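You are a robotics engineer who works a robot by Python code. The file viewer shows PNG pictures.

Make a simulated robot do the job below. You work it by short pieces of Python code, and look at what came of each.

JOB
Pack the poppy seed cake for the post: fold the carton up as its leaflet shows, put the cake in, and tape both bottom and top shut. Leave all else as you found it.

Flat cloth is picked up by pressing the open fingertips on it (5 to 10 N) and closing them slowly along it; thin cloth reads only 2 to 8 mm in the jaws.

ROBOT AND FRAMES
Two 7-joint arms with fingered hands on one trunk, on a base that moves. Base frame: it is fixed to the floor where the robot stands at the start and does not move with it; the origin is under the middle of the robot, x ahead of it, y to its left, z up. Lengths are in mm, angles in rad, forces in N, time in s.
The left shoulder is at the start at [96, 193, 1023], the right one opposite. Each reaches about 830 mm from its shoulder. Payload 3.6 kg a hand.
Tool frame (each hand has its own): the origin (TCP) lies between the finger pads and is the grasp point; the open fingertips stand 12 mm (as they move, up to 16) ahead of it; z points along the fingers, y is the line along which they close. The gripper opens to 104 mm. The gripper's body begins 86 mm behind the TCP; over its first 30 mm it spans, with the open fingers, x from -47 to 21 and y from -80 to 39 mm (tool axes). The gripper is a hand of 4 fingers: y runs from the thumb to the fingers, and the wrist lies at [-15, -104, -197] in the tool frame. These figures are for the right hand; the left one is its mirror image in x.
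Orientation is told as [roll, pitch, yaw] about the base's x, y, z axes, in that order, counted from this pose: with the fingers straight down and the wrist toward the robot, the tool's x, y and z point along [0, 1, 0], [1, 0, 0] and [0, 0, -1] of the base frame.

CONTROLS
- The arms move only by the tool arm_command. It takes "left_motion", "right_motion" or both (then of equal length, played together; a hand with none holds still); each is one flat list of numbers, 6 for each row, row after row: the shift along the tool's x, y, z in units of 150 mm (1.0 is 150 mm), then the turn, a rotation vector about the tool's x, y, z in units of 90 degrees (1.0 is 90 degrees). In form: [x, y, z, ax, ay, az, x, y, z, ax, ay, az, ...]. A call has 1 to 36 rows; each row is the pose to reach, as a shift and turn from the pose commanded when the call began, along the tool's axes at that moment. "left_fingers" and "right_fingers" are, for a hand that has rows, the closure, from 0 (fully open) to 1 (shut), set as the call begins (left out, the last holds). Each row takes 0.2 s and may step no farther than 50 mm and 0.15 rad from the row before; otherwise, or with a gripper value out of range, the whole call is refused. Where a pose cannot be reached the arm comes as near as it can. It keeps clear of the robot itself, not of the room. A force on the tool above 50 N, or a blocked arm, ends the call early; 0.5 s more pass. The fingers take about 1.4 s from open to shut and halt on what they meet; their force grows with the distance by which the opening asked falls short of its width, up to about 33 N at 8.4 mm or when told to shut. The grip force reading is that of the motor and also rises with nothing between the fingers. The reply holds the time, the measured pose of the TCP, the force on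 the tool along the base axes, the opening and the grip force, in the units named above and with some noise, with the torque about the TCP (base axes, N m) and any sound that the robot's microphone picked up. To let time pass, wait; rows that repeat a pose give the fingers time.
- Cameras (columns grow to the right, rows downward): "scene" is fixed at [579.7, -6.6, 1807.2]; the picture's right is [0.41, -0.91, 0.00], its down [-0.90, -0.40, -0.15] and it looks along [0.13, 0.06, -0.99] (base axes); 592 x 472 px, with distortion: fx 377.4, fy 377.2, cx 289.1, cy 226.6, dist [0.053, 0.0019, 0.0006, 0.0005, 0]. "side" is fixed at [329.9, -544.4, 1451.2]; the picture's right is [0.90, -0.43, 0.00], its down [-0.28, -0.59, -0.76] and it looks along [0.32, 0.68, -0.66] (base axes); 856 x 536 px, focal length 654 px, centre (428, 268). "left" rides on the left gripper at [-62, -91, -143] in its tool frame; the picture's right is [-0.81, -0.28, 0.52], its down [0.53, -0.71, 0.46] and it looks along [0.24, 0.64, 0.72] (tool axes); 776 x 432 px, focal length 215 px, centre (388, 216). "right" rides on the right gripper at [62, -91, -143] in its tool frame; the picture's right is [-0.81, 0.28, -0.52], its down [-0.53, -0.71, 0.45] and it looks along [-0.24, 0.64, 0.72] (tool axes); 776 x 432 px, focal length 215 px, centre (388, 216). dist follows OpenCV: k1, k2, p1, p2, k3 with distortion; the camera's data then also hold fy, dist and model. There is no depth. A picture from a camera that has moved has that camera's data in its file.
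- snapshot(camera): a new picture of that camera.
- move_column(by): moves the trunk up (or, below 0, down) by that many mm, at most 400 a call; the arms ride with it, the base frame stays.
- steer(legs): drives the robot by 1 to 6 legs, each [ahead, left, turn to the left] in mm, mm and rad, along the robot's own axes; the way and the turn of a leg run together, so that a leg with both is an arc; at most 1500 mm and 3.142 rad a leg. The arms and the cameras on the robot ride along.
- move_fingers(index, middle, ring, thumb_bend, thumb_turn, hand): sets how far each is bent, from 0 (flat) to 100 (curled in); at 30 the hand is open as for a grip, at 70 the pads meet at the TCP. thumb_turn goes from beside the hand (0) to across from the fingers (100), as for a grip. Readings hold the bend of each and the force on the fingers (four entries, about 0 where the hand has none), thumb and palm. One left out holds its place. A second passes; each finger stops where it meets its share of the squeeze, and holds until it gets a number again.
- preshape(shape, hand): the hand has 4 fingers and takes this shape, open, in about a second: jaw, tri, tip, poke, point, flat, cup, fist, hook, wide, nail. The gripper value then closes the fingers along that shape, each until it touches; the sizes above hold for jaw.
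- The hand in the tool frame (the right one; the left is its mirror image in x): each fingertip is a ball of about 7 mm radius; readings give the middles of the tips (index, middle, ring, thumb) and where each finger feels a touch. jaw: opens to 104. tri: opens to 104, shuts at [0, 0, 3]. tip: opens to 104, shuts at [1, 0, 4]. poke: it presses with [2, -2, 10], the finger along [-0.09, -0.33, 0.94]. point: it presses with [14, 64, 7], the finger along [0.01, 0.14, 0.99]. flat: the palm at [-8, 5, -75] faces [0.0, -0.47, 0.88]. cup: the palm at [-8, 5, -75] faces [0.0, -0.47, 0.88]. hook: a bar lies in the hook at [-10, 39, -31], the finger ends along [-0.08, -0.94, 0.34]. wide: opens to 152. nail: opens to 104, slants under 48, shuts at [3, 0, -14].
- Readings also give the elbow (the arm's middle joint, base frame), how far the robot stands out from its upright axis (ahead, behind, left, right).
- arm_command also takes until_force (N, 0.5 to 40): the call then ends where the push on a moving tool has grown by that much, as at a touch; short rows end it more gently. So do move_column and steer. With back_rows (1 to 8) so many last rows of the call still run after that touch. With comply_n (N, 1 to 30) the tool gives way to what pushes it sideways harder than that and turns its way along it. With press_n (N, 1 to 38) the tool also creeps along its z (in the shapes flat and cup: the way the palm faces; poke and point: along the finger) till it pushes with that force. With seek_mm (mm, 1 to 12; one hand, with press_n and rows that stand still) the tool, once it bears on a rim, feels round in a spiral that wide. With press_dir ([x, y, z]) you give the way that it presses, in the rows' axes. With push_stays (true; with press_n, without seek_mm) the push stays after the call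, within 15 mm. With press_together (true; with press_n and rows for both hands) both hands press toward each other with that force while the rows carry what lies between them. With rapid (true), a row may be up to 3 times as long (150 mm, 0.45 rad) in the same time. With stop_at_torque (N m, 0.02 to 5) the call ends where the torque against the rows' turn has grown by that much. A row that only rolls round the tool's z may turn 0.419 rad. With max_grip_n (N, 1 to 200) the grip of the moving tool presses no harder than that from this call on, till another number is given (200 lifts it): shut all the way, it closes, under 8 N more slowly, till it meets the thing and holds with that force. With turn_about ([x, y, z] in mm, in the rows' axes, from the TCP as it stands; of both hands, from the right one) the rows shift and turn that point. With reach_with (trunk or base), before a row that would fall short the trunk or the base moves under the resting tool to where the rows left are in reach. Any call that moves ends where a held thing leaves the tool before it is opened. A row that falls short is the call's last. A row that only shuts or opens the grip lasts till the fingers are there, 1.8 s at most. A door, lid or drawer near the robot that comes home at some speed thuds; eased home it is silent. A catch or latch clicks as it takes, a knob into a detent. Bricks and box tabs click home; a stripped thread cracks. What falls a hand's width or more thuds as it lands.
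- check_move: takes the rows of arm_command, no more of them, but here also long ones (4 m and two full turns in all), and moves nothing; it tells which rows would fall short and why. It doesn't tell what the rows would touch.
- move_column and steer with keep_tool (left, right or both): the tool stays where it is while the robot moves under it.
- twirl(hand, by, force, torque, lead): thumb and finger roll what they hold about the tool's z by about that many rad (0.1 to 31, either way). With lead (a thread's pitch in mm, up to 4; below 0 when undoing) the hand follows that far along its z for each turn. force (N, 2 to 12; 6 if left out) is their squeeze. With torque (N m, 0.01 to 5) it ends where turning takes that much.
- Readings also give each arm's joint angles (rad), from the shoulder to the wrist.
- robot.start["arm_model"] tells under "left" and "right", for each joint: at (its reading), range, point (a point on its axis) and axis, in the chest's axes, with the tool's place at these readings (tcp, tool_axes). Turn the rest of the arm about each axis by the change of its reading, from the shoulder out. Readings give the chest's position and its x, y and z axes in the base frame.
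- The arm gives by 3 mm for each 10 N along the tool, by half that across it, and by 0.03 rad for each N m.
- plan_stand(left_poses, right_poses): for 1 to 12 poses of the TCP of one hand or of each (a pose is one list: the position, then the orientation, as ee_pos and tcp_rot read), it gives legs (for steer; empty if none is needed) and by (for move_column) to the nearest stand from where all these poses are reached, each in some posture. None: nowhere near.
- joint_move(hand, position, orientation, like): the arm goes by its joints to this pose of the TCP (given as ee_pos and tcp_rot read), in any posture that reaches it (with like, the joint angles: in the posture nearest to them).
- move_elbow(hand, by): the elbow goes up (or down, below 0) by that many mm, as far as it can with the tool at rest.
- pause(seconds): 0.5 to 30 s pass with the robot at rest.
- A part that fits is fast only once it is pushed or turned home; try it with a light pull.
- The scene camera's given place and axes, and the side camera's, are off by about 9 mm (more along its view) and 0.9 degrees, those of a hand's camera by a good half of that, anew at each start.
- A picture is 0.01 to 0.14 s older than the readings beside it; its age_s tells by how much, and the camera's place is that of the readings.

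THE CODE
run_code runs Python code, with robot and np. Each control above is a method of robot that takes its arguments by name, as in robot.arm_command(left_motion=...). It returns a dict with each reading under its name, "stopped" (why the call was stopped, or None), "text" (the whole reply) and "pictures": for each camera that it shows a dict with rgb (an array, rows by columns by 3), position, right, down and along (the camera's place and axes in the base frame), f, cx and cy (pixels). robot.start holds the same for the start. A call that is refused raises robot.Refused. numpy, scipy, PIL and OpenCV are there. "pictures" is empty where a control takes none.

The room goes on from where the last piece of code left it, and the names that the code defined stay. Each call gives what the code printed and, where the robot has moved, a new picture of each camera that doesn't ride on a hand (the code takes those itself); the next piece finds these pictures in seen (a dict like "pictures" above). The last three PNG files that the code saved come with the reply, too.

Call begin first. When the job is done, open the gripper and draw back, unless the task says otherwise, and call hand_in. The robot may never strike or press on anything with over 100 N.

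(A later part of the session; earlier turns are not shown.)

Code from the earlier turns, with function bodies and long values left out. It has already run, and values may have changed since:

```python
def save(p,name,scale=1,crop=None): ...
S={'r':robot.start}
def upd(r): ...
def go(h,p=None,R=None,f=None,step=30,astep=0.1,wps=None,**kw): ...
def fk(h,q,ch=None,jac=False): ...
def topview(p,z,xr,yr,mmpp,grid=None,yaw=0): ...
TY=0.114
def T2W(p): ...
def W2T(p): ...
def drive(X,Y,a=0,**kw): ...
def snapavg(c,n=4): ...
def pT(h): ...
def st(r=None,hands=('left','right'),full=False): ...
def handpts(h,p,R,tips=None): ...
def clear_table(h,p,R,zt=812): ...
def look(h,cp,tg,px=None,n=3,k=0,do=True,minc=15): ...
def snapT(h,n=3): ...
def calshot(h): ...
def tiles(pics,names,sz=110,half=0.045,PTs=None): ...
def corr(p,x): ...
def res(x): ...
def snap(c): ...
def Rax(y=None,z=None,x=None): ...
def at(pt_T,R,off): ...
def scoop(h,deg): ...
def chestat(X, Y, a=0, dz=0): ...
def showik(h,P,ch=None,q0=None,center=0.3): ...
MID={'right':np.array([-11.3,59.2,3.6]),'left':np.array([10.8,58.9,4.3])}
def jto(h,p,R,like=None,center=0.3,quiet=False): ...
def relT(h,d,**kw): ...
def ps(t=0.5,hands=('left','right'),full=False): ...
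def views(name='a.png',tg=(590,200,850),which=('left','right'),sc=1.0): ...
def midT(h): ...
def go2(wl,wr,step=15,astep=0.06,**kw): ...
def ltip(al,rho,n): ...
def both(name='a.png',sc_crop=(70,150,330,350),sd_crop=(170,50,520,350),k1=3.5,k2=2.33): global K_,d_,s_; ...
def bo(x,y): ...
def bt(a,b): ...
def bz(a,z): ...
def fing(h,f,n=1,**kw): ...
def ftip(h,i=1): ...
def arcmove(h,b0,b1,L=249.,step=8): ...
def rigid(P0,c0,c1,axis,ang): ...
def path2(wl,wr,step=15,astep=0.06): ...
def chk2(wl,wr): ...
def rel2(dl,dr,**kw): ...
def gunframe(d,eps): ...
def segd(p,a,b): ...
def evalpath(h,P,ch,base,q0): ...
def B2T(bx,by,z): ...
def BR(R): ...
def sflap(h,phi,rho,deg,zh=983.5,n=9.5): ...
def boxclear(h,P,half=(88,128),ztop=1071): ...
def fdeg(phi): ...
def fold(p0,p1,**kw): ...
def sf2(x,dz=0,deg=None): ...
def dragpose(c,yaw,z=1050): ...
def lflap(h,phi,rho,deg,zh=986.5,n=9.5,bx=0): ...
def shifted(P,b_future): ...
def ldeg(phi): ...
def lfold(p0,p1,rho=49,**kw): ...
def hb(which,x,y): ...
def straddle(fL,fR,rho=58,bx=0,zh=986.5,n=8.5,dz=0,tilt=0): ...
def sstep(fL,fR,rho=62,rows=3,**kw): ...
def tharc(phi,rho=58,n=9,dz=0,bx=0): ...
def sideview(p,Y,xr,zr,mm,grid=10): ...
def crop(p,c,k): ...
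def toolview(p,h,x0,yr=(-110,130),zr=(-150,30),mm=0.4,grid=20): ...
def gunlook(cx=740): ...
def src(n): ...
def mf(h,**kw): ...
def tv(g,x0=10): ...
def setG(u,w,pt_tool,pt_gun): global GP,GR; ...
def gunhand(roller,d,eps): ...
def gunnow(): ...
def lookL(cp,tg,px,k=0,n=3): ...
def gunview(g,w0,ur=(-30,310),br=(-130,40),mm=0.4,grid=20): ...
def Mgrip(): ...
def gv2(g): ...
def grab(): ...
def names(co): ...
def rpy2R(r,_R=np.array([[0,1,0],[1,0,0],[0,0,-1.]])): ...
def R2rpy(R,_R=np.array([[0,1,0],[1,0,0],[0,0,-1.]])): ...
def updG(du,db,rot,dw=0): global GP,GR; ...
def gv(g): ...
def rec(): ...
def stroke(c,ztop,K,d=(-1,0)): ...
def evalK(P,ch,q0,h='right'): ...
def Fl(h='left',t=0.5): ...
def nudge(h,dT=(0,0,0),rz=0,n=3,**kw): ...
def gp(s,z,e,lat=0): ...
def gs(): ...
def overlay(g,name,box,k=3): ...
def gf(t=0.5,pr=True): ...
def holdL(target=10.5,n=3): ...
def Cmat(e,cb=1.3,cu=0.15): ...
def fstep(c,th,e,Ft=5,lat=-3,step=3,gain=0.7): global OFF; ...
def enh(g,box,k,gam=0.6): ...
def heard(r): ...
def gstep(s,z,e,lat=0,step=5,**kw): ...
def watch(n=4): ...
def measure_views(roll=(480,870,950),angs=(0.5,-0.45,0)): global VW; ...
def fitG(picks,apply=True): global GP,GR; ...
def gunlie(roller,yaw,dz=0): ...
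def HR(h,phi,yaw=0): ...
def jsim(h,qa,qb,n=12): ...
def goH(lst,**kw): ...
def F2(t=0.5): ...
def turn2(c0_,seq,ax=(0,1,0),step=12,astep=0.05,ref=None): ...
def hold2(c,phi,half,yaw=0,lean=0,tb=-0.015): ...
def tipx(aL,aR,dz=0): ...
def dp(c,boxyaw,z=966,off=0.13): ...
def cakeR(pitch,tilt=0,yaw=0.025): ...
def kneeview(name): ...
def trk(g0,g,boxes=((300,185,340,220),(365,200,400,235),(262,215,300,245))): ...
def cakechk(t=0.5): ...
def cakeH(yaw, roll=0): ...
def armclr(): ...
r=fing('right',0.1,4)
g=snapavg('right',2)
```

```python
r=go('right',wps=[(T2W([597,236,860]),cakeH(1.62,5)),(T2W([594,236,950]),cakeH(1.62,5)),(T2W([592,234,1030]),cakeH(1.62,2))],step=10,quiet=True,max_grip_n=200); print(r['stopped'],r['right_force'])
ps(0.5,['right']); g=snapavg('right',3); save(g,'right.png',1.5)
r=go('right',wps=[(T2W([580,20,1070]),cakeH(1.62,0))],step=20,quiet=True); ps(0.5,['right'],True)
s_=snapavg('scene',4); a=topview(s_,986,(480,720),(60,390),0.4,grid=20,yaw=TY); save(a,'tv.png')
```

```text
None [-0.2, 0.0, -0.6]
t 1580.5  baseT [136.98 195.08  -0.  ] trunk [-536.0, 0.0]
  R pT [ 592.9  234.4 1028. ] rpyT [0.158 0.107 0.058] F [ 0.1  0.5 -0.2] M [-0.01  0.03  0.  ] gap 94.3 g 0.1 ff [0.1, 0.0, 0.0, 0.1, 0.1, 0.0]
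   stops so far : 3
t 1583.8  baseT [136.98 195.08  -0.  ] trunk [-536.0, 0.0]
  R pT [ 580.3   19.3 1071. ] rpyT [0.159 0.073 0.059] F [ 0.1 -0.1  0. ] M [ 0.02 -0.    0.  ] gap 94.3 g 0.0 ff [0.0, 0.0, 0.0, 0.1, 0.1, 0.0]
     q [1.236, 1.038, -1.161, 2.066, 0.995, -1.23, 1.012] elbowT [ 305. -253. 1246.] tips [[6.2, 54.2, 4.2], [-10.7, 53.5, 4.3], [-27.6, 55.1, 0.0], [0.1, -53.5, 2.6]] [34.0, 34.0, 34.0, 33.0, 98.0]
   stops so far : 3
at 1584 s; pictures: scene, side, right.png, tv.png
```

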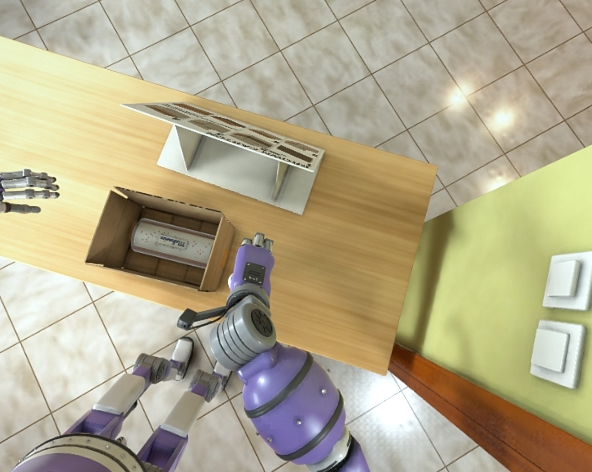

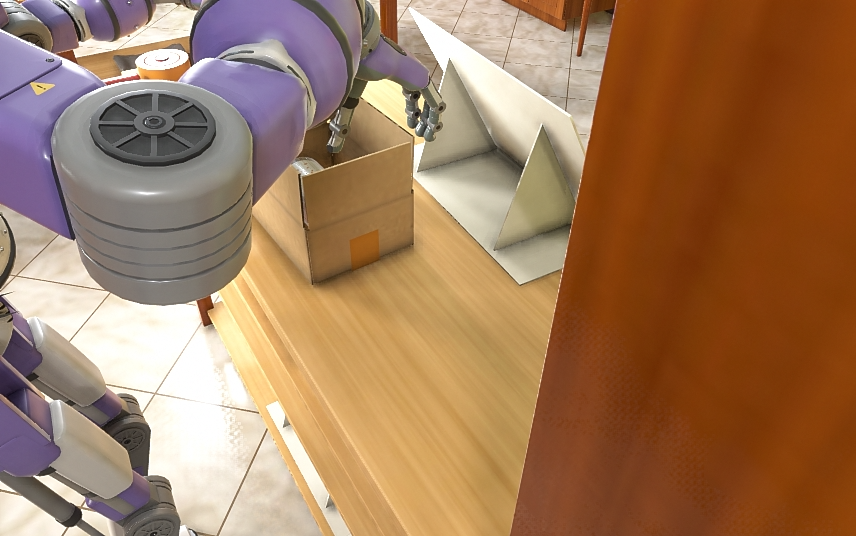

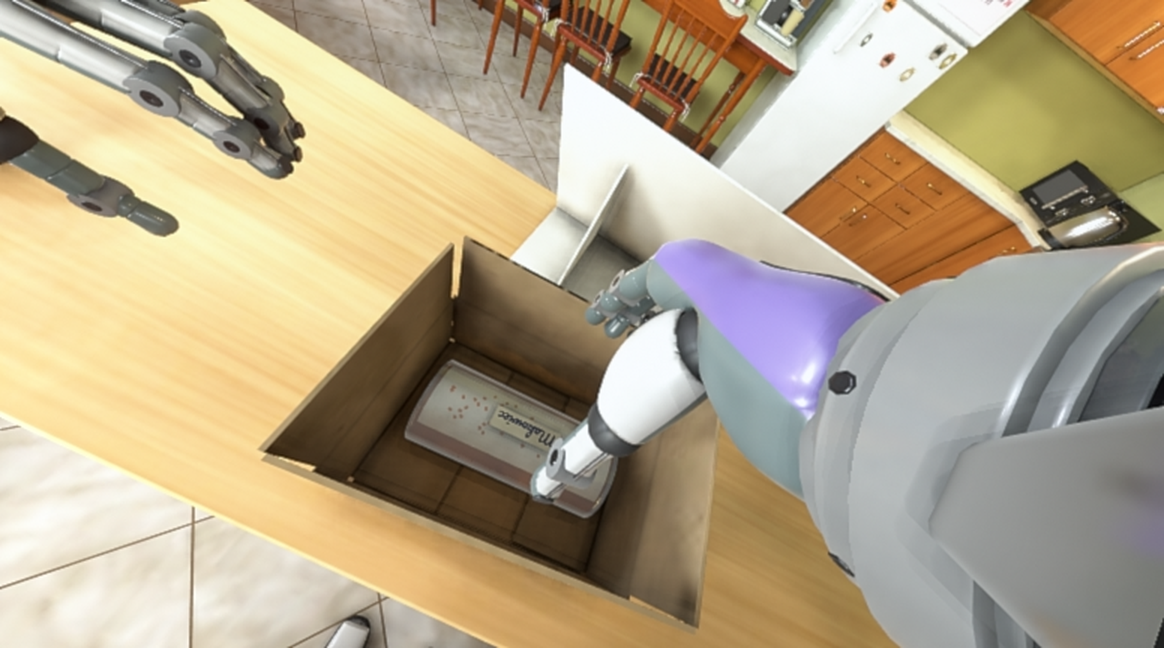

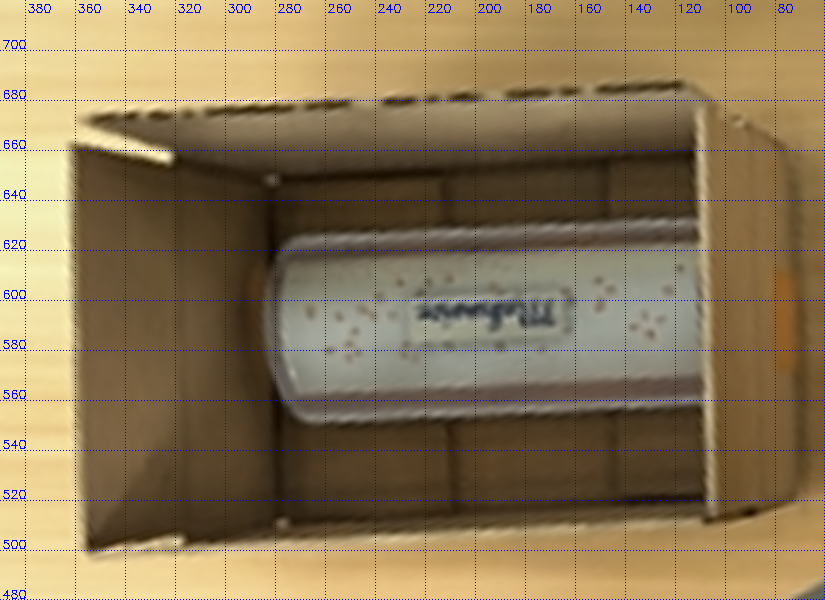

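```python
import linecache,re
keys=sorted([k for k in linecache.cache if re.search(r'code\d+',k)],key=lambda k:int(re.search(r'code(\d+)',k).group(1)))
BOX=dict(c=np.array([589.3,234.]),yaw=0.04)
ZH=898.0
for h in ('left','right'):
    upd(robot.move_fingers(hand=h,index=30,middle=30,ring=30,thumb_turn=97,thumb_bend=70))
rel2([0,40,40],[0,-60,0],step=20,quiet=True)
drive(137,234,0)
for h in ('left','right'): showik(h,[sflap(h,0,66,80,zh=ZH,n=55)]+[sflap(h,x,66,fdeg(x),zh=ZH) for x in (0,45,90,108)])
wl=[sflap('left',0,66,80,zh=ZH,n=55)]; wr=[sflap('right',0,66,80,zh=ZH,n=55)]
P1,P2=path2(wl,wr,25,0.1)
print(len(P1),boxclear('left',P1,ztop=987),boxclear('right',P2,ztop=987),chk2(wl,wr)); print(MID); st(full=True)
```

```text
drive None [135.087 236.569   0.001]
l err 0.0 0.0 q [ 0.76  0.85 -0.62  1.47  1.7  -1.4   1.89] elb [ 289.  651. 1151.] wr [ 571.  585. 1160.]
l err 0.0 0.0 q [ 0.87  0.85 -0.83  1.53  1.74 -1.26  1.99] elb [ 305.  648. 1163.] wr [ 573.  539. 1160.]
l err 0.0 0.0 q [ 1.09  0.73 -1.11  1.62  1.48 -1.27  2.34] elb [ 353.  617. 1182.] wr [ 577.  433. 1185.]
l err 0.0 0.0 q [ 1.09  0.52 -1.16  1.54  1.21 -1.41  2.49] elb [ 380.  560. 1161.] wr [ 580.  352. 1160.]
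l err 0.0 0.0 q [ 1.03  0.46 -1.12  1.48  1.1  -1.46  2.48] elb [ 378.  542. 1144.] wr [ 581.  336. 1143.]
r err 0.0 0.0 q [ 0.99  0.87 -0.93  1.32  1.88 -1.35  1.75] elb [ 318. -181. 1185.] wr [ 600. -116. 1160.]
r err 0.0 0.0 q [ 0.99  0.82 -0.95  1.4   1.82 -1.29  1.86] elb [ 326. -169. 1176.] wr [ 598.  -71. 1160.]
r err 0.0 0.0 q [ 1.17  0.72 -1.19  1.54  1.57 -1.26  2.22] elb [ 364. -142. 1195.] wr [ 594.   35. 1185.]
r err 0.0 0.0 q [ 1.16  0.53 -1.26  1.49  1.3  -1.36  2.4 ] elb [ 389.  -91. 1177.] wr [ 590.  116. 1160.]
r err 0.0 0.0 q [ 1.11  0.47 -1.23  1.44  1.19 -1.41  2.4 ] elb [ 388.  -75. 1161.] wr [ 590.  132. 1142.]
29 45.4807471900383 43.540874459857974 every row is in reach
left 
{'right': array([-11.3,  59.2,   3.6]), 'left': array([10.8, 58.9,  4.3])}
t 1588.5  baseT [135.09 236.57   0.  ] trunk [-536.0, 0.0]
  L pT [ 597.8  554.8 1041. ] rpyT [-0.148 -0.691 -0.957] F [-0.9 -0.8 -0.1] M [ 0.04 -0.   -0.02] gap 52.4 g 0.2 ff [0.1, 0.0, 0.0, 0.0, 0.0, 0.0]
     q [0.518, 0.609, 0.278, 1.194, 1.761, -1.569, -1.244] elbowT [ 261.  615. 1088.] tips [[-6.7, 59.2, 2.4], [11.5, 59.4, 3.9], [28.6, 60.1, -0.1], [-2.4, -9.1, 2.9]] [30.0, 30.0, 30.0, 72.0, 100.0]
  R pT [ 579.2   -1.7 1068.2] rpyT [0.159 0.073 0.059] F [ 0.4 -0.4  0.8] M [-0.02  0.   -0.01] gap 48.5 g 0.0 ff [0.1, 0.1, 0.1, 0.1, 0.0, 0.0]
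     q [1.196, 1.185, -1.126, 2.019, 1.096, -1.119, 0.85] elbowT [ 271. -238. 1258.] tips [[6.2, 54.2, 4.2], [-11.2, 58.7, 4.1], [-28.7, 60.0, -0.1], [3.2, -8.6, 4.1]] [33.0, 30.0, 30.0, 73.0, 100.0]
   stops so far : 3
at 1589 s; pictures: scene, side
```

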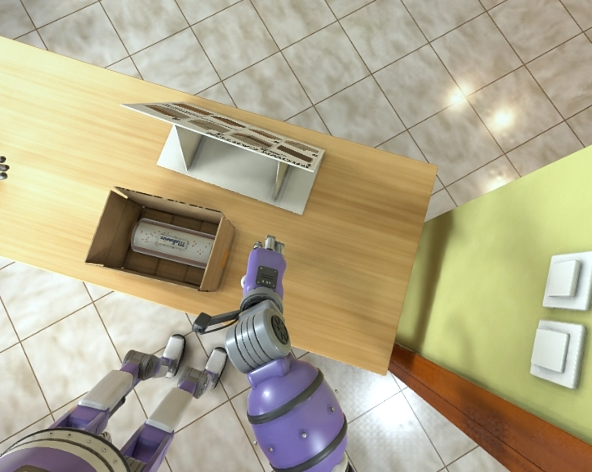

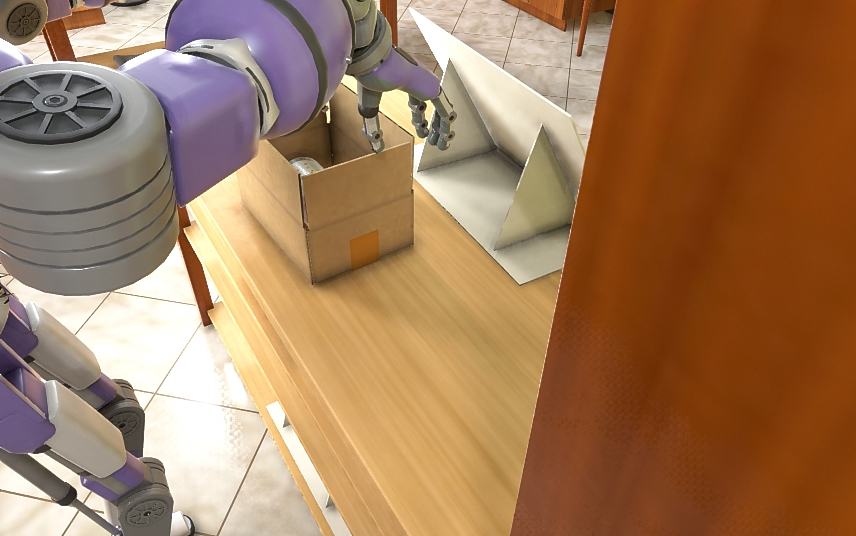

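```python
def maxX(h,P): return max(W2T(a)[0]+r_ for p,R in P for a,r_ in handpts(h,p,R))
print(maxX('left',P1),maxX('right',P2))
if max(maxX('left',P1),maxX('right',P2))<750:
    go2(wl,wr,step=25,astep=0.1,quiet=True)
    go2([sflap('left',0,66,80,zh=ZH,n=14)],[sflap('right',0,66,80,zh=ZH,n=14)],step=10,quiet=True); st(full=True)
    if max(S['r']['left_finger forces']+S['r']['right_finger forces'])<1:
        fold(0,25,zh=ZH); ps()
        fold(25,60,zh=ZH); ps()
both(sd_crop=(170,20,520,320))
```

```text
674.0436750461929 698.5098100500321
t 1596.5  baseT [135.1  236.67   0.  ] trunk [-536.0, 0.0]
  L pT [ 593.8  367.1 1025.9] rpyT [-0.025  1.397  1.582] F [ 0.6 -0.1 -0.5] M [-0.01  0.   -0.04] gap 52.4 g 0.1 ff [0.0, 0.0, 0.0, 0.0, 0.0, 0.1]
     q [0.609, 0.489, -0.18, 1.536, 1.297, -1.71, 1.955] elbowT [ 294.  571. 1082.] tips [[-6.7, 59.2, 2.4], [11.5, 59.4, 3.9], [28.6, 60.1, -0.1], [-2.4, -9.1, 2.9]] [30.0, 30.0, 30.0, 72.0, 100.0]
  R pT [ 607.4  101.5 1022.3] rpyT [ 0.005  1.394 -1.528] F [-0.2  0.6  0.5] M [ 0.01 -0.    0.02] gap 50.2 g 0.0 ff [0.1, 0.1, 0.0, 0.0, 0.0, 0.0]
     q [1.033, 0.84, -1.021, 1.386, 1.871, -1.265, 1.834] elbowT [ 326. -173. 1185.] tips [[6.2, 55.8, 4.3], [-11.2, 58.7, 4.1], [-28.7, 60.0, -0.1], [3.2, -8.6, 4.1]] [31.0, 30.0, 30.0, 73.0, 100.0]
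   stops so far : 3
t 1598.7  baseT [135.1  236.67   0.  ] trunk [-536.0, 0.0]
  L pT [ 595.4  328.9 1017. ] rpyT [-0.002  1.247  1.609] F [0.5 3.6 1. ] M [ 0.14 -0.07 -0.02] gap 52.8 g 1.1 ff [1.2, 1.6, 0.1, 0.1, 0.1, 0.0]
  R pT [ 604.   142.4 1019.4] rpyT [ 0.01   1.244 -1.517] F [ 0.1 -2.   2.9] M [-0.23 -0.07  0.08] gap 50.8 g 1.9 ff [0.0, 3.0, 0.0, 0.0, 0.1, 0.1]
   left_touch : [[-5.4, 57.1, 7.7], [12.7, 61.9, 8.9], None, None]
   right_touch : [None, [-8.6, 71.4, 7.3], None, None]
   stops so far : 3
t 1601.3  baseT [135.1  236.67   0.  ] trunk [-536.0, 0.0]
  L pT [599.1 282.1 994.4] rpyT [-0.004  1.047  1.613] F [0.2 0.5 0.5] M [ 0.01 -0.02 -0.02] gap 52.8 g 0.3 ff [0.1, 0.5, 0.1, 0.1, 0.1, 0.1]
  R pT [602.1 188.3 994. ] rpyT [-0.005  1.052 -1.535] F [0.1 0.7 1.6] M [0.   0.   0.02] gap 50.9 g 0.0 ff [0.0, 0.0, 0.1, 0.1, 0.0, 0.0]
   left_touch : [None, [11.4, 57.0, 8.4], None, None]
   stops so far : 3
at 1601 s; pictures: scene, side, a.png
```

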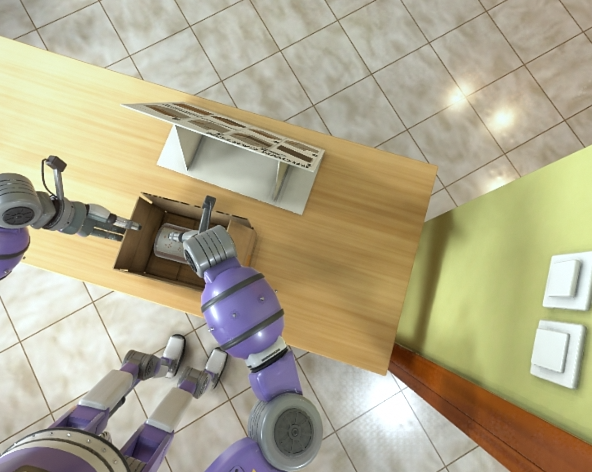

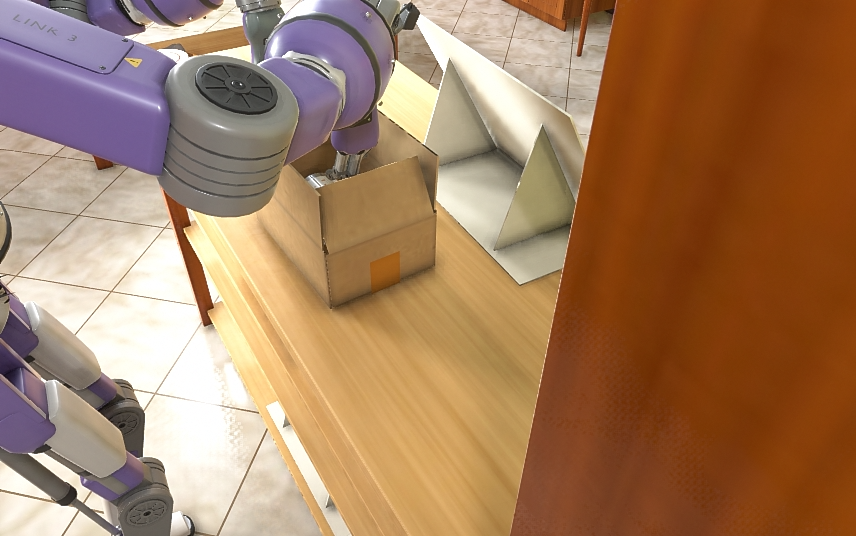

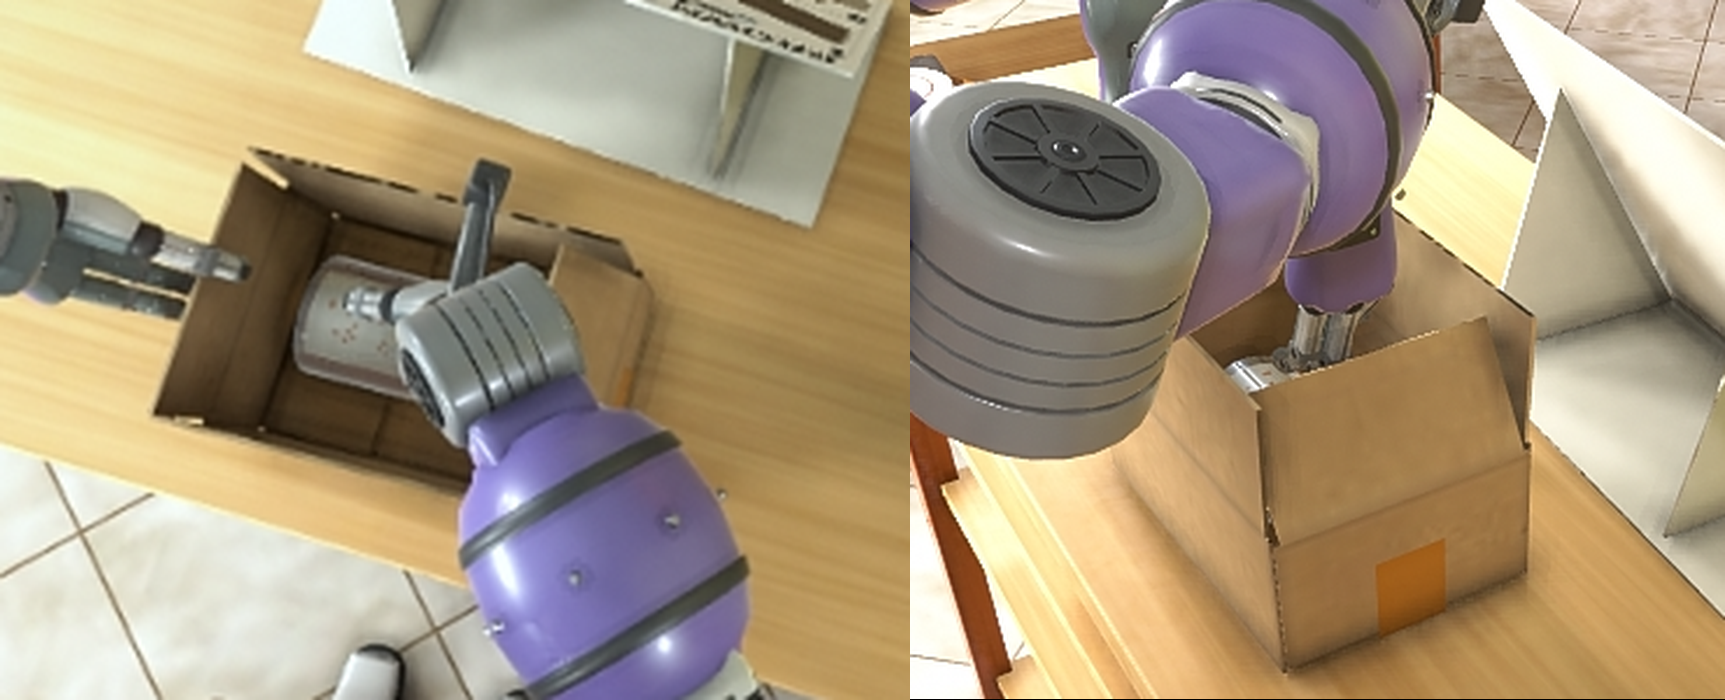

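```python
rel2([0,15,0],[0,6,20],step=5,quiet=True); st()
rel2([0,35,15],[0,0,60],step=10,quiet=True); st()
rel2([0,60,10],[0,-200,10],step=20,quiet=True); ps()
gl=snapavg('left',3); gr=snapavg('right',3)
both(sd_crop=(170,20,520,320))
save(np.hstack([gl['rgb'][:,300:],gr['rgb'][:,:476]]),'b.png',1.7)
```

```text
t 1602.9  baseT [135.1  236.67   0.  ] trunk [-536.0, 0.0]
  L pT [599.6 296.4 992.7] rpyT [-0.004  1.047  1.611] F [ 0.1 -0.3  0.1] M [ 0.03 -0.   -0.03] gap 52.8 g 0.0 ff [0.1, 0.0, 0.1, 0.0, 0.0, 0.0]
  R pT [ 602.   193.  1013.8] rpyT [-0.005  1.053 -1.531] F [ 0.3 -1.   0.2] M [-0.01  0.04  0.01] gap 50.9 g 0.0 ff [0.1, 0.0, 0.0, 0.0, 0.0, 0.0]
   stops so far : 3
t 1604.5  baseT [135.1  236.67   0.  ] trunk [-536.0, 0.0]
  L pT [ 599.6  332.4 1007.3] rpyT [-0.005  1.047  1.611] F [ 0.5  0.6 -0.5] M [ 0.04 -0.03  0.02] gap 52.8 g 0.1 ff [0.0, 0.1, 0.0, 0.0, 0.0, 0.1]
  R pT [ 600.6  193.  1071.4] rpyT [-0.005  1.053 -1.531] F [-0.8 -0.  -0.2] M [-0.04 -0.03 -0.02] gap 50.9 g 0.2 ff [0.0, 0.1, 0.0, 0.1, 0.0, 0.0]
   stops so far : 3
t 1607.7  baseT [135.1  236.67   0.  ] trunk [-536.0, 0.0]
  L pT [ 600.6  391.6 1017.5] rpyT [-0.004  1.047  1.611] F [-0.   0.2  0.4] M [-0.04 -0.02 -0.01] gap 52.8 g 0.1 ff [0.0, 0.0, 0.0, 0.0, 0.1, 0.0]
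  R pT [ 602.    -6.4 1083.2] rpyT [-0.003  1.054 -1.532] F [-0.4  0.2  0.4] M [-0.02  0.    0.05] gap 50.9 g 0.1 ff [0.0, 0.0, 0.1, 0.0, 0.0, 0.1]
   stops so far : 3
at 1608 s; pictures: scene, side, a.png, b.png
```

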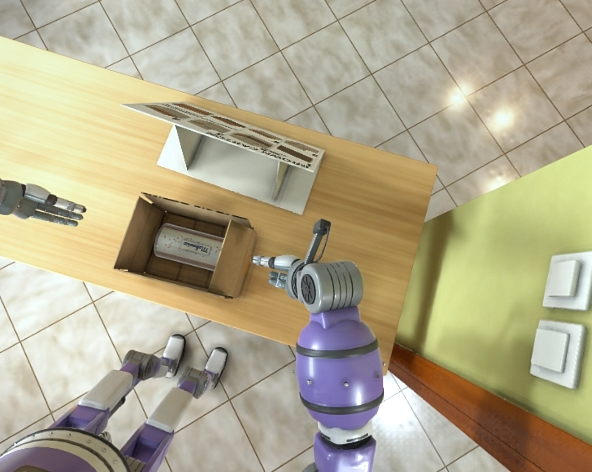

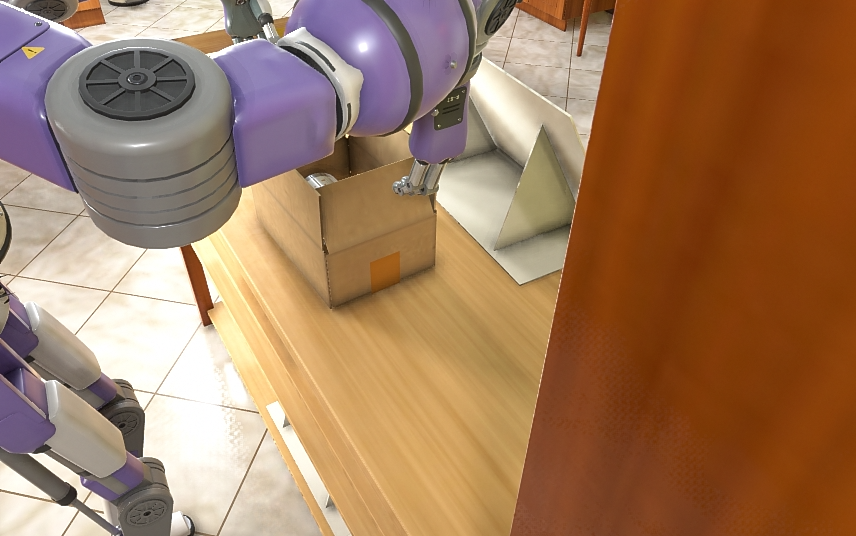

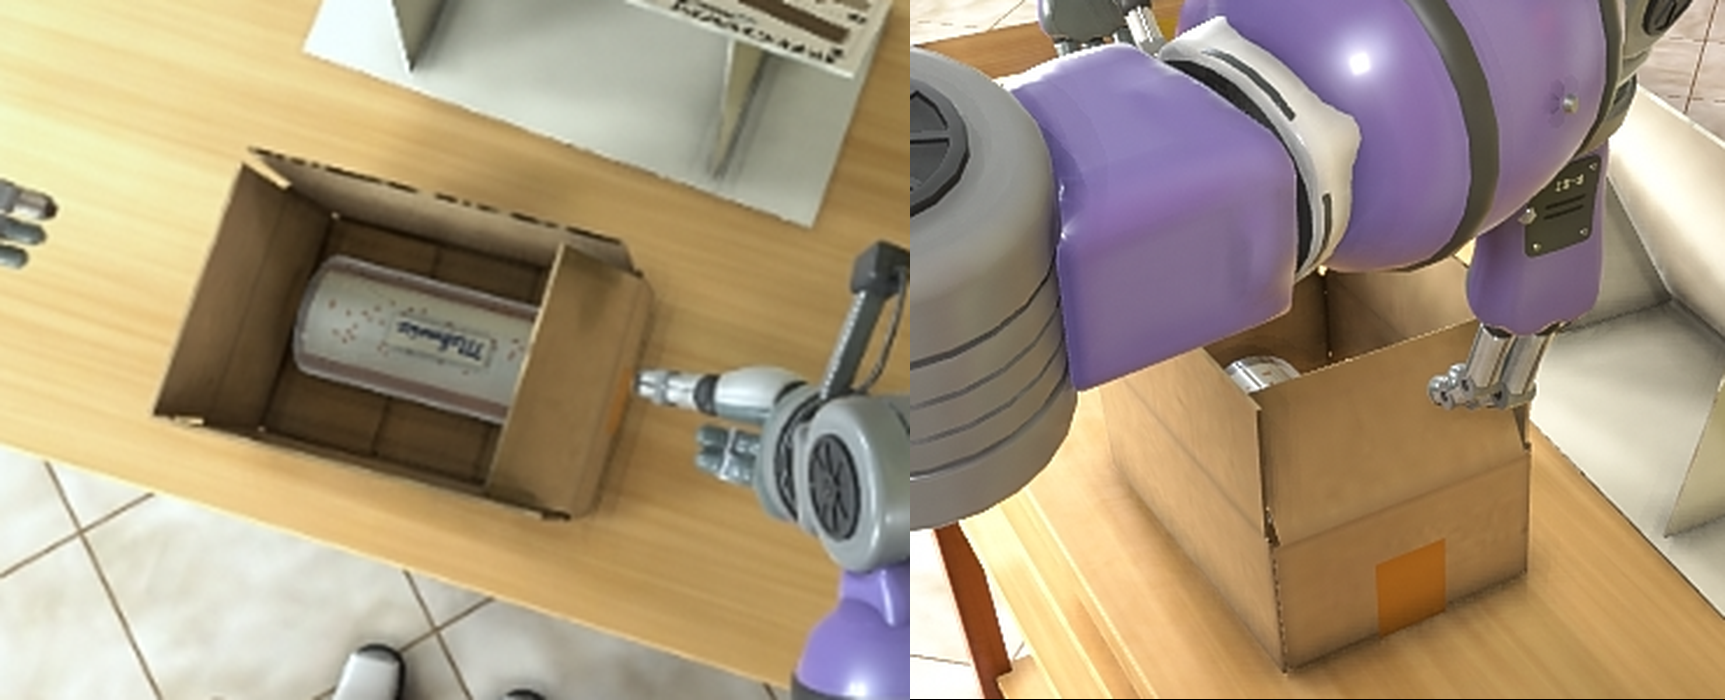

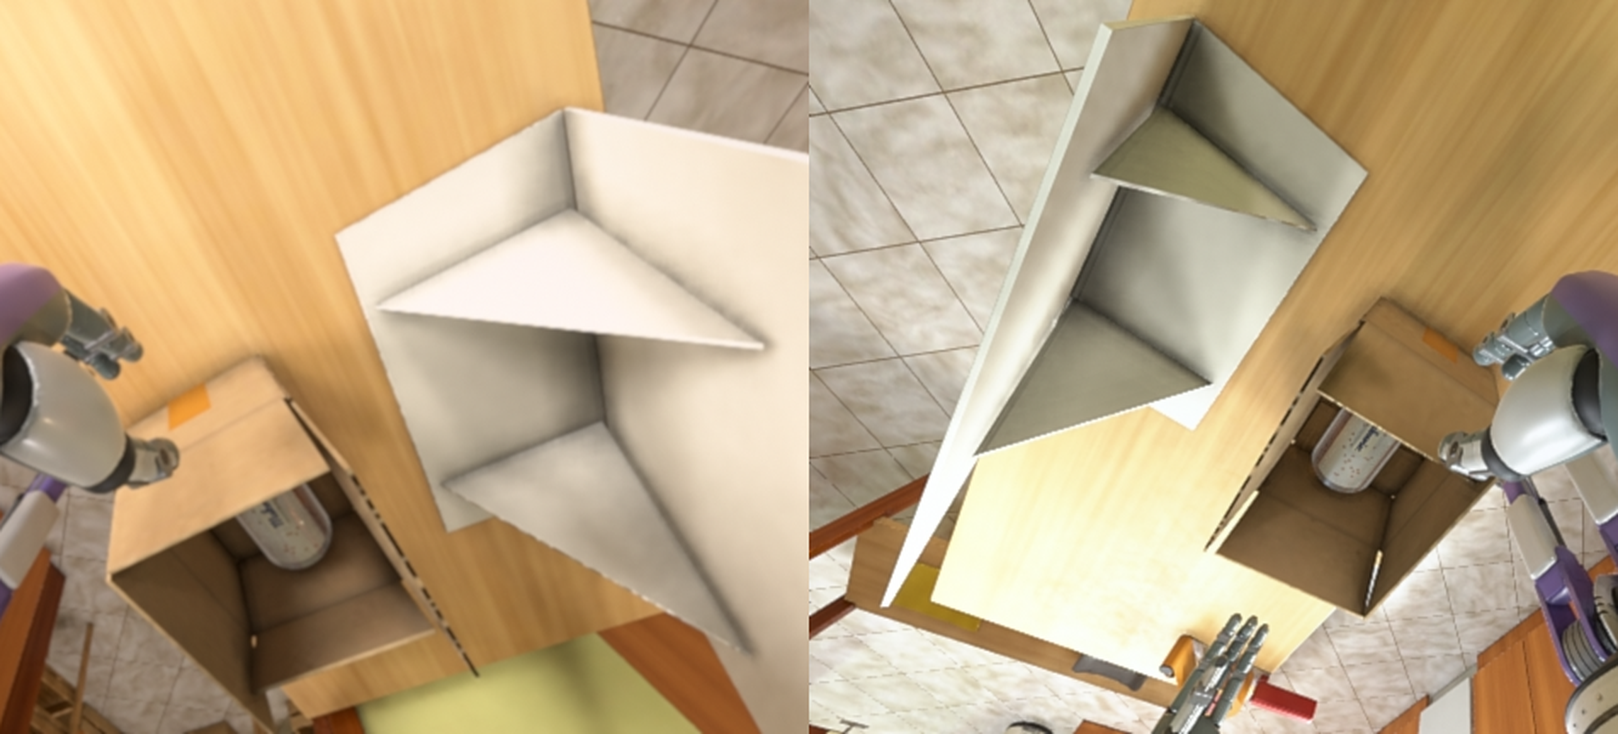

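```python
print('bottom near R',bz((1284,671),800),'far R',bz((1528,573),800))
print('hinge near R',bt((566,518),(1272,543)),'far R',bt((643,275),(1529,447)))
print('flap tip near',bt((484,491),(1256,392)))
def boxtop(z=986,xr=(470,730),yr=(20,340),mm=0.4,name='tv.png',cams=None):
    save(np.hstack([topview(c,z,xr,yr,mm,grid=20,yaw=TY) for c in (cams or [s_])]),name)
boxtop(986,cams=[s_,gl])
```

```text
bottom near R [508.9  48.1 800. ] far R [684.3  48.7 800. ]
hinge near R (array([510.1,  46.7, 900.8]), [0.3, 0.3]) far R (array([681.4,  47.2, 903.1]), [0.4, 0.4])
flap tip near (array([521.1,  87.7, 975.1]), [4.9, 4.9])
at 1608 s; pictures: tv.png
```

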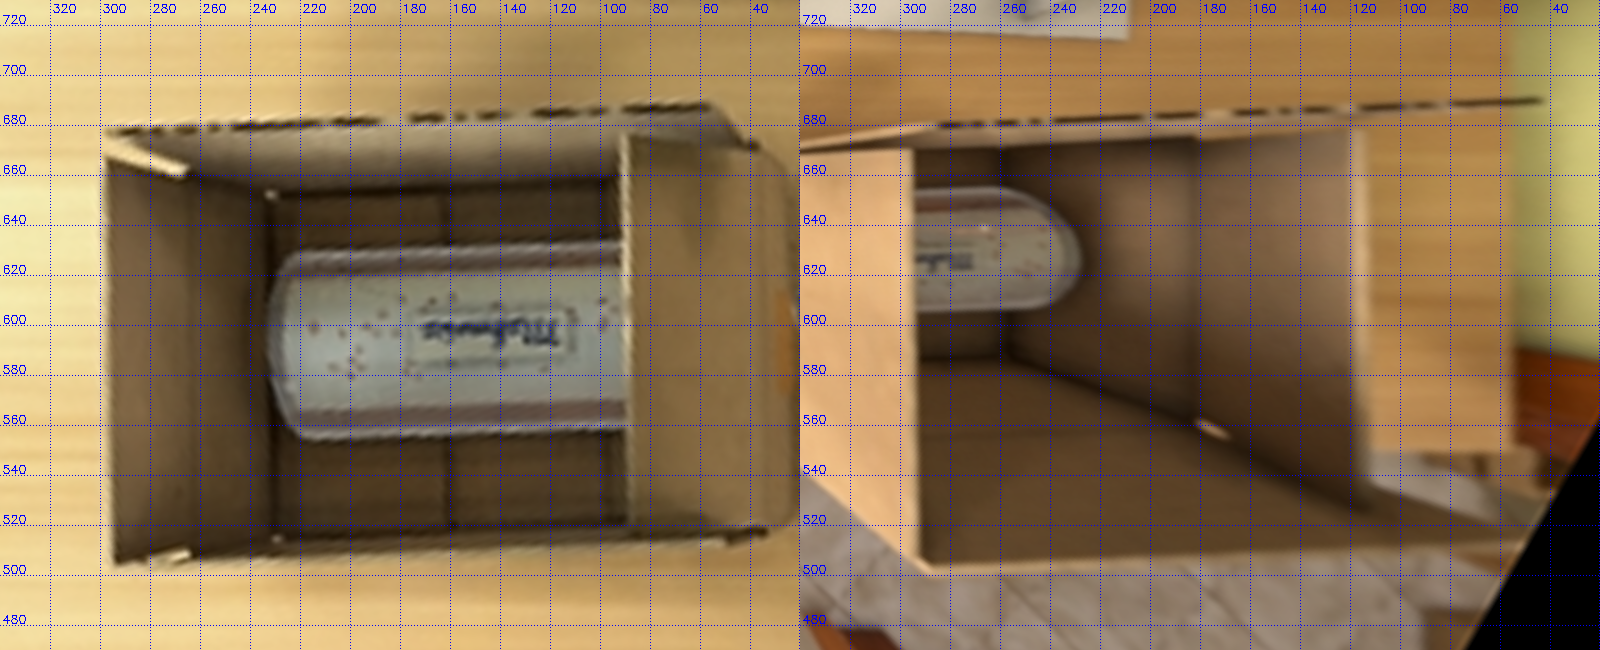

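```python
BOX=dict(c=np.array([591.5,174.5]),yaw=0.025)
def bstop(h,n=7.5,z=882,deg=86,half=127.5,bx=0):
    s=1 if h=='left' else -1
    return at(B2T(bx,s*(half+n),z),BR(scoop(h,deg)),MID[h])
def fold1(h,p0,p1,rho=66,**kw):
    ph=np.linspace(p0,p1,int(abs(p1-p0)/6)+2)[1:]
    return go(h,wps=[sflap(h,x,rho,fdeg(x),zh=ZH,**kw) for x in ph],step=8,quiet=True)
wl=[sflap('left',0,66,80,zh=ZH,n=60),sflap('left',0,66,80,zh=ZH,n=30)]; wr=[bstop('right',60,960),bstop('right',30)]
P1,P2=path2(wl,wr,25,0.1); print(boxclear('left',P1,ztop=987),boxclear('right',P2,ztop=987),chk2(wl,wr)); showik('right',wr)
go2(wl,wr,step=20,astep=0.1,quiet=True); st(full=True)
r=go('right',*bstop('right',8.5),step=5,quiet=True); Fl('right')
r=go('left',*sflap('left',3,66,80,zh=ZH,n=11),step=6,quiet=True); Fl('left')
fold1('left',3,30); ps()
both(sd_crop=(200,50,550,350))
```

```text
20.156283359900158 16.271729055018398 every row is in reach
left 
r err 0.0 0.0 q [ 0.94  0.88 -0.8   1.06  1.97 -1.5   1.5 ] elb [ 311. -184. 1179.] wr [ 597. -202. 1137.]
r err 0.0 0.0 q [ 0.83  0.71 -0.72  0.91  1.83 -1.45  1.38] elb [ 319. -147. 1138.] wr [ 597. -172. 1059.]
t 1610.2  baseT [135.1  236.67   0.  ] trunk [-536.0, 0.0]
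  L pT [ 596.5  324.3 1021.8] rpyT [0.02  1.402 1.617] F [-0.1 -0.1  0.2] M [ 0.02 -0.    0.03] gap 52.8 g 0.1 ff [0.1, 0.1, 0.1, 0.1, 0.0, 0.0]
     q [0.656, 0.489, -0.332, 1.543, 1.33, -1.609, 2.032] elbowT [ 305.  565. 1085.] tips [[-7.0, 58.3, 3.1], [11.8, 59.8, 4.3], [28.6, 60.1, -0.1], [-2.4, -9.1, 2.9]] [30.0, 30.0, 30.0, 72.0, 100.0]
  R pT [605.1  15.9 941.1] rpyT [-0.105  1.503 -1.646] F [ 0.2 -0.1  0.4] M [0.02 0.03 0.01] gap 50.9 g 0.1 ff [0.0, 0.0, 0.0, 0.0, 0.1, 0.0]
     q [0.942, 0.775, -1.011, 0.895, 2.053, -1.36, 1.335] elbowT [ 326. -158. 1160.] tips [[6.4, 56.8, 2.4], [-14.7, 58.0, 3.4], [-27.9, 59.4, -0.1], [3.2, -8.6, 4.1]] [31.0, 31.0, 30.0, 73.0, 100.0]
   stops so far : 3
r [606.   40.1 941.8] F [-0.2 -1.8  0.8] M [-0.08  0.06  0.  ] [0.2, 1.8, 0.0, 0.0, 0.0, 0.1]
l [ 599.3  302.9 1025.1] F [-0.4  0.2  0.2] M [ 0.02 -0.02  0.03] [0.0, 0.0, 0.0, 0.0, 0.0, 0.0]
t 1616.9  baseT [135.1  236.67   0.  ] trunk [-536.0, 0.0]
  L pT [ 602.   273.3 1015.6] rpyT [0.003 1.163 1.597] F [ 0.6 23.2  8.9] M [ 1.45  0.02 -0.3 ] gap 57.8 g 11.1 ff [0.0, 21.3, 0.0, 0.0, 0.0, 0.0]
  R pT [607.   32.7 939.5] rpyT [ 0.015  1.458 -1.538] F [  1.  -15.6   3.4] M [-0.92  0.03  0.1 ] gap 49.6 g 8.1 ff [3.2, 12.8, 0.0, 0.0, 0.0, 0.0]
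   left_touch : [None, [13.1, 64.7, 10.3], None, None]
   right_touch : [[5.9, 55.1, 8.3], [-10.5, 60.5, 9.1], None, None]
   stops so far : 3
at 1617 s; pictures: scene, side, a.png
```

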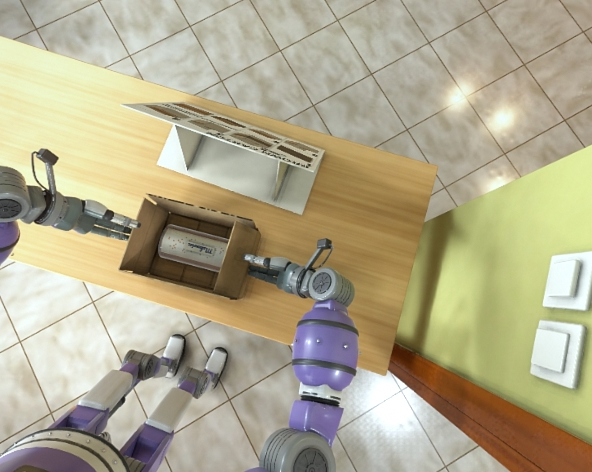

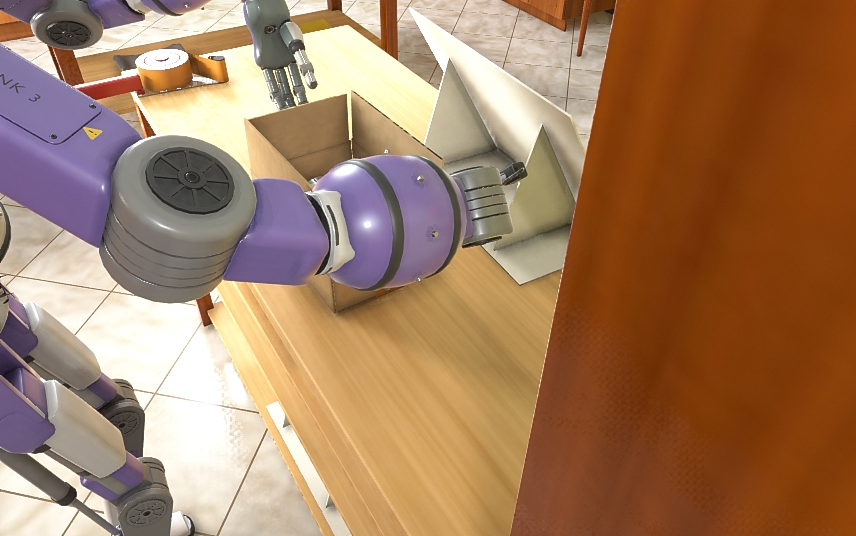

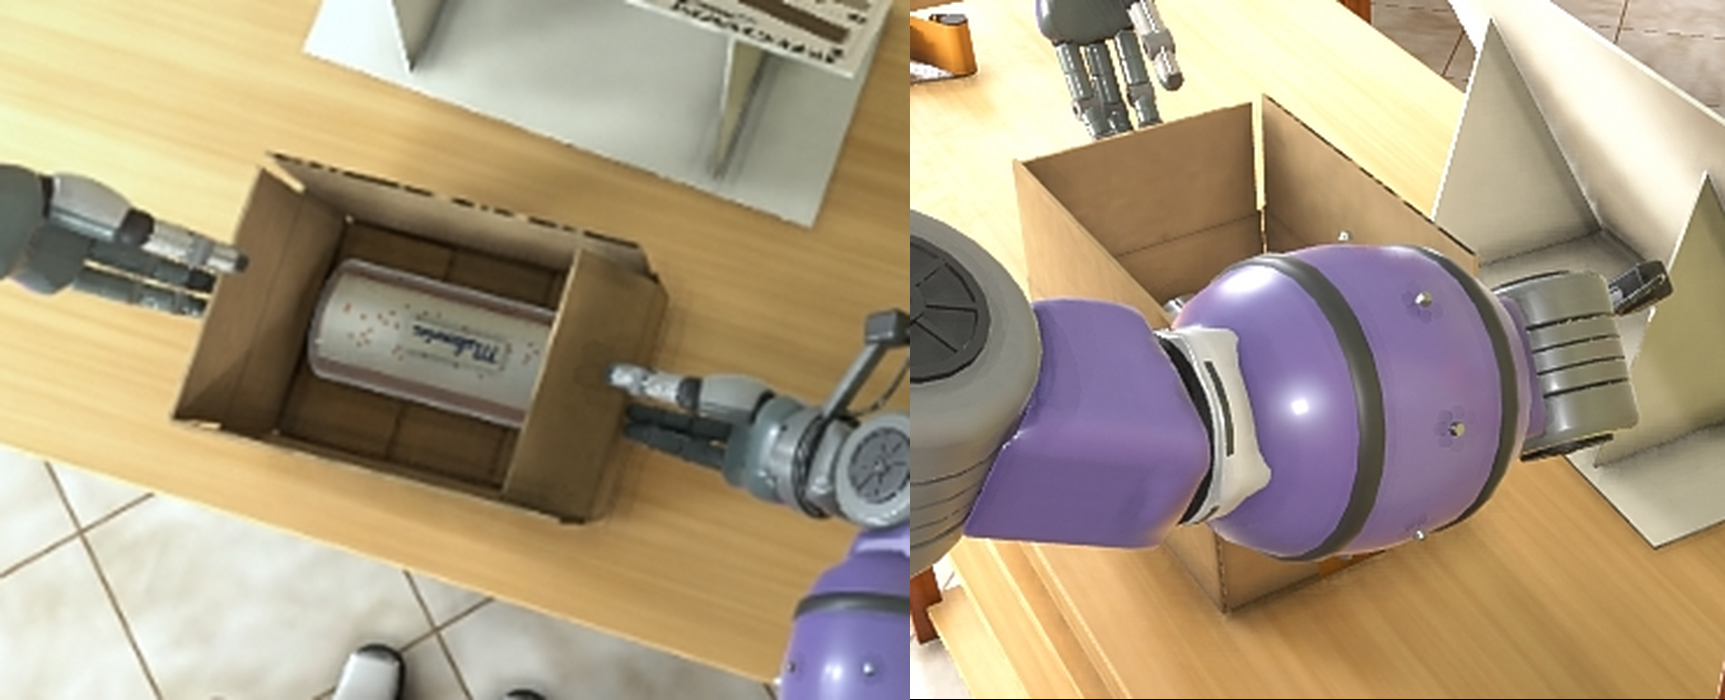

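```python
r=go('left',*sflap('left',0,66,80,zh=ZH,n=25),step=6,quiet=True); ps()
r=relT('right',[0,-12,0],step=5,quiet=True)
r=relT('left',[-60,0,45],step=15,quiet=True); ps(0.6)
gl=snapavg('left',4); s_=snapavg('scene',4)
save(gl,'left.png',2,(280,120,680,432))
print(W2T(gl['position']).round())
boxtop(986,(480,700),(200,340),0.25,cams=[s_,gl])
```

```text
t 1619.5  baseT [135.1  236.67   0.  ] trunk [-536.0, 0.0]
  L pT [ 598.8  306.9 1021.3] rpyT [-0.021  1.45   1.575] F [ 0.3 -0.2  0.3] M [ 0.05  0.   -0.05] gap 50.8 g 0.0 ff [0.0, 0.0, 0.1, 0.0, 0.0, 0.1]
  R pT [605.9  38.9 942.2] rpyT [ 0.048  1.488 -1.506] F [ 0.1 -3.5  0.4] M [-0.15 -0.05  0.06] gap 52.8 g 1.5 ff [0.1, 2.9, 0.0, 0.0, 0.1, 0.0]
   right_touch : [None, [-12.3, 62.1, 8.8], None, None]
   stops so far : 3
t 1622.6  baseT [135.1  236.67   0.  ] trunk [-536.0, 0.0]
  L pT [ 538.7  305.9 1065.1] rpyT [-0.018  1.453  1.576] F [-0.1 -0.3 -0.5] M [ 0.01 -0.    0.01] gap 50.8 g 0.2 ff [0.0, 0.0, 0.0, 0.1, 0.1, 0.0]
  R pT [607.5  26.4 940.8] rpyT [ 0.044  1.493 -1.508] F [-0.   0.6  0. ] M [-0.01  0.05 -0.02] gap 52.8 g 0.0 ff [0.1, 0.1, 0.0, 0.0, 0.1, 0.0]
   stops so far : 3
[ 598.  435. 1174.]
at 1623 s; pictures: scene, side, left.png, tv.png
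```

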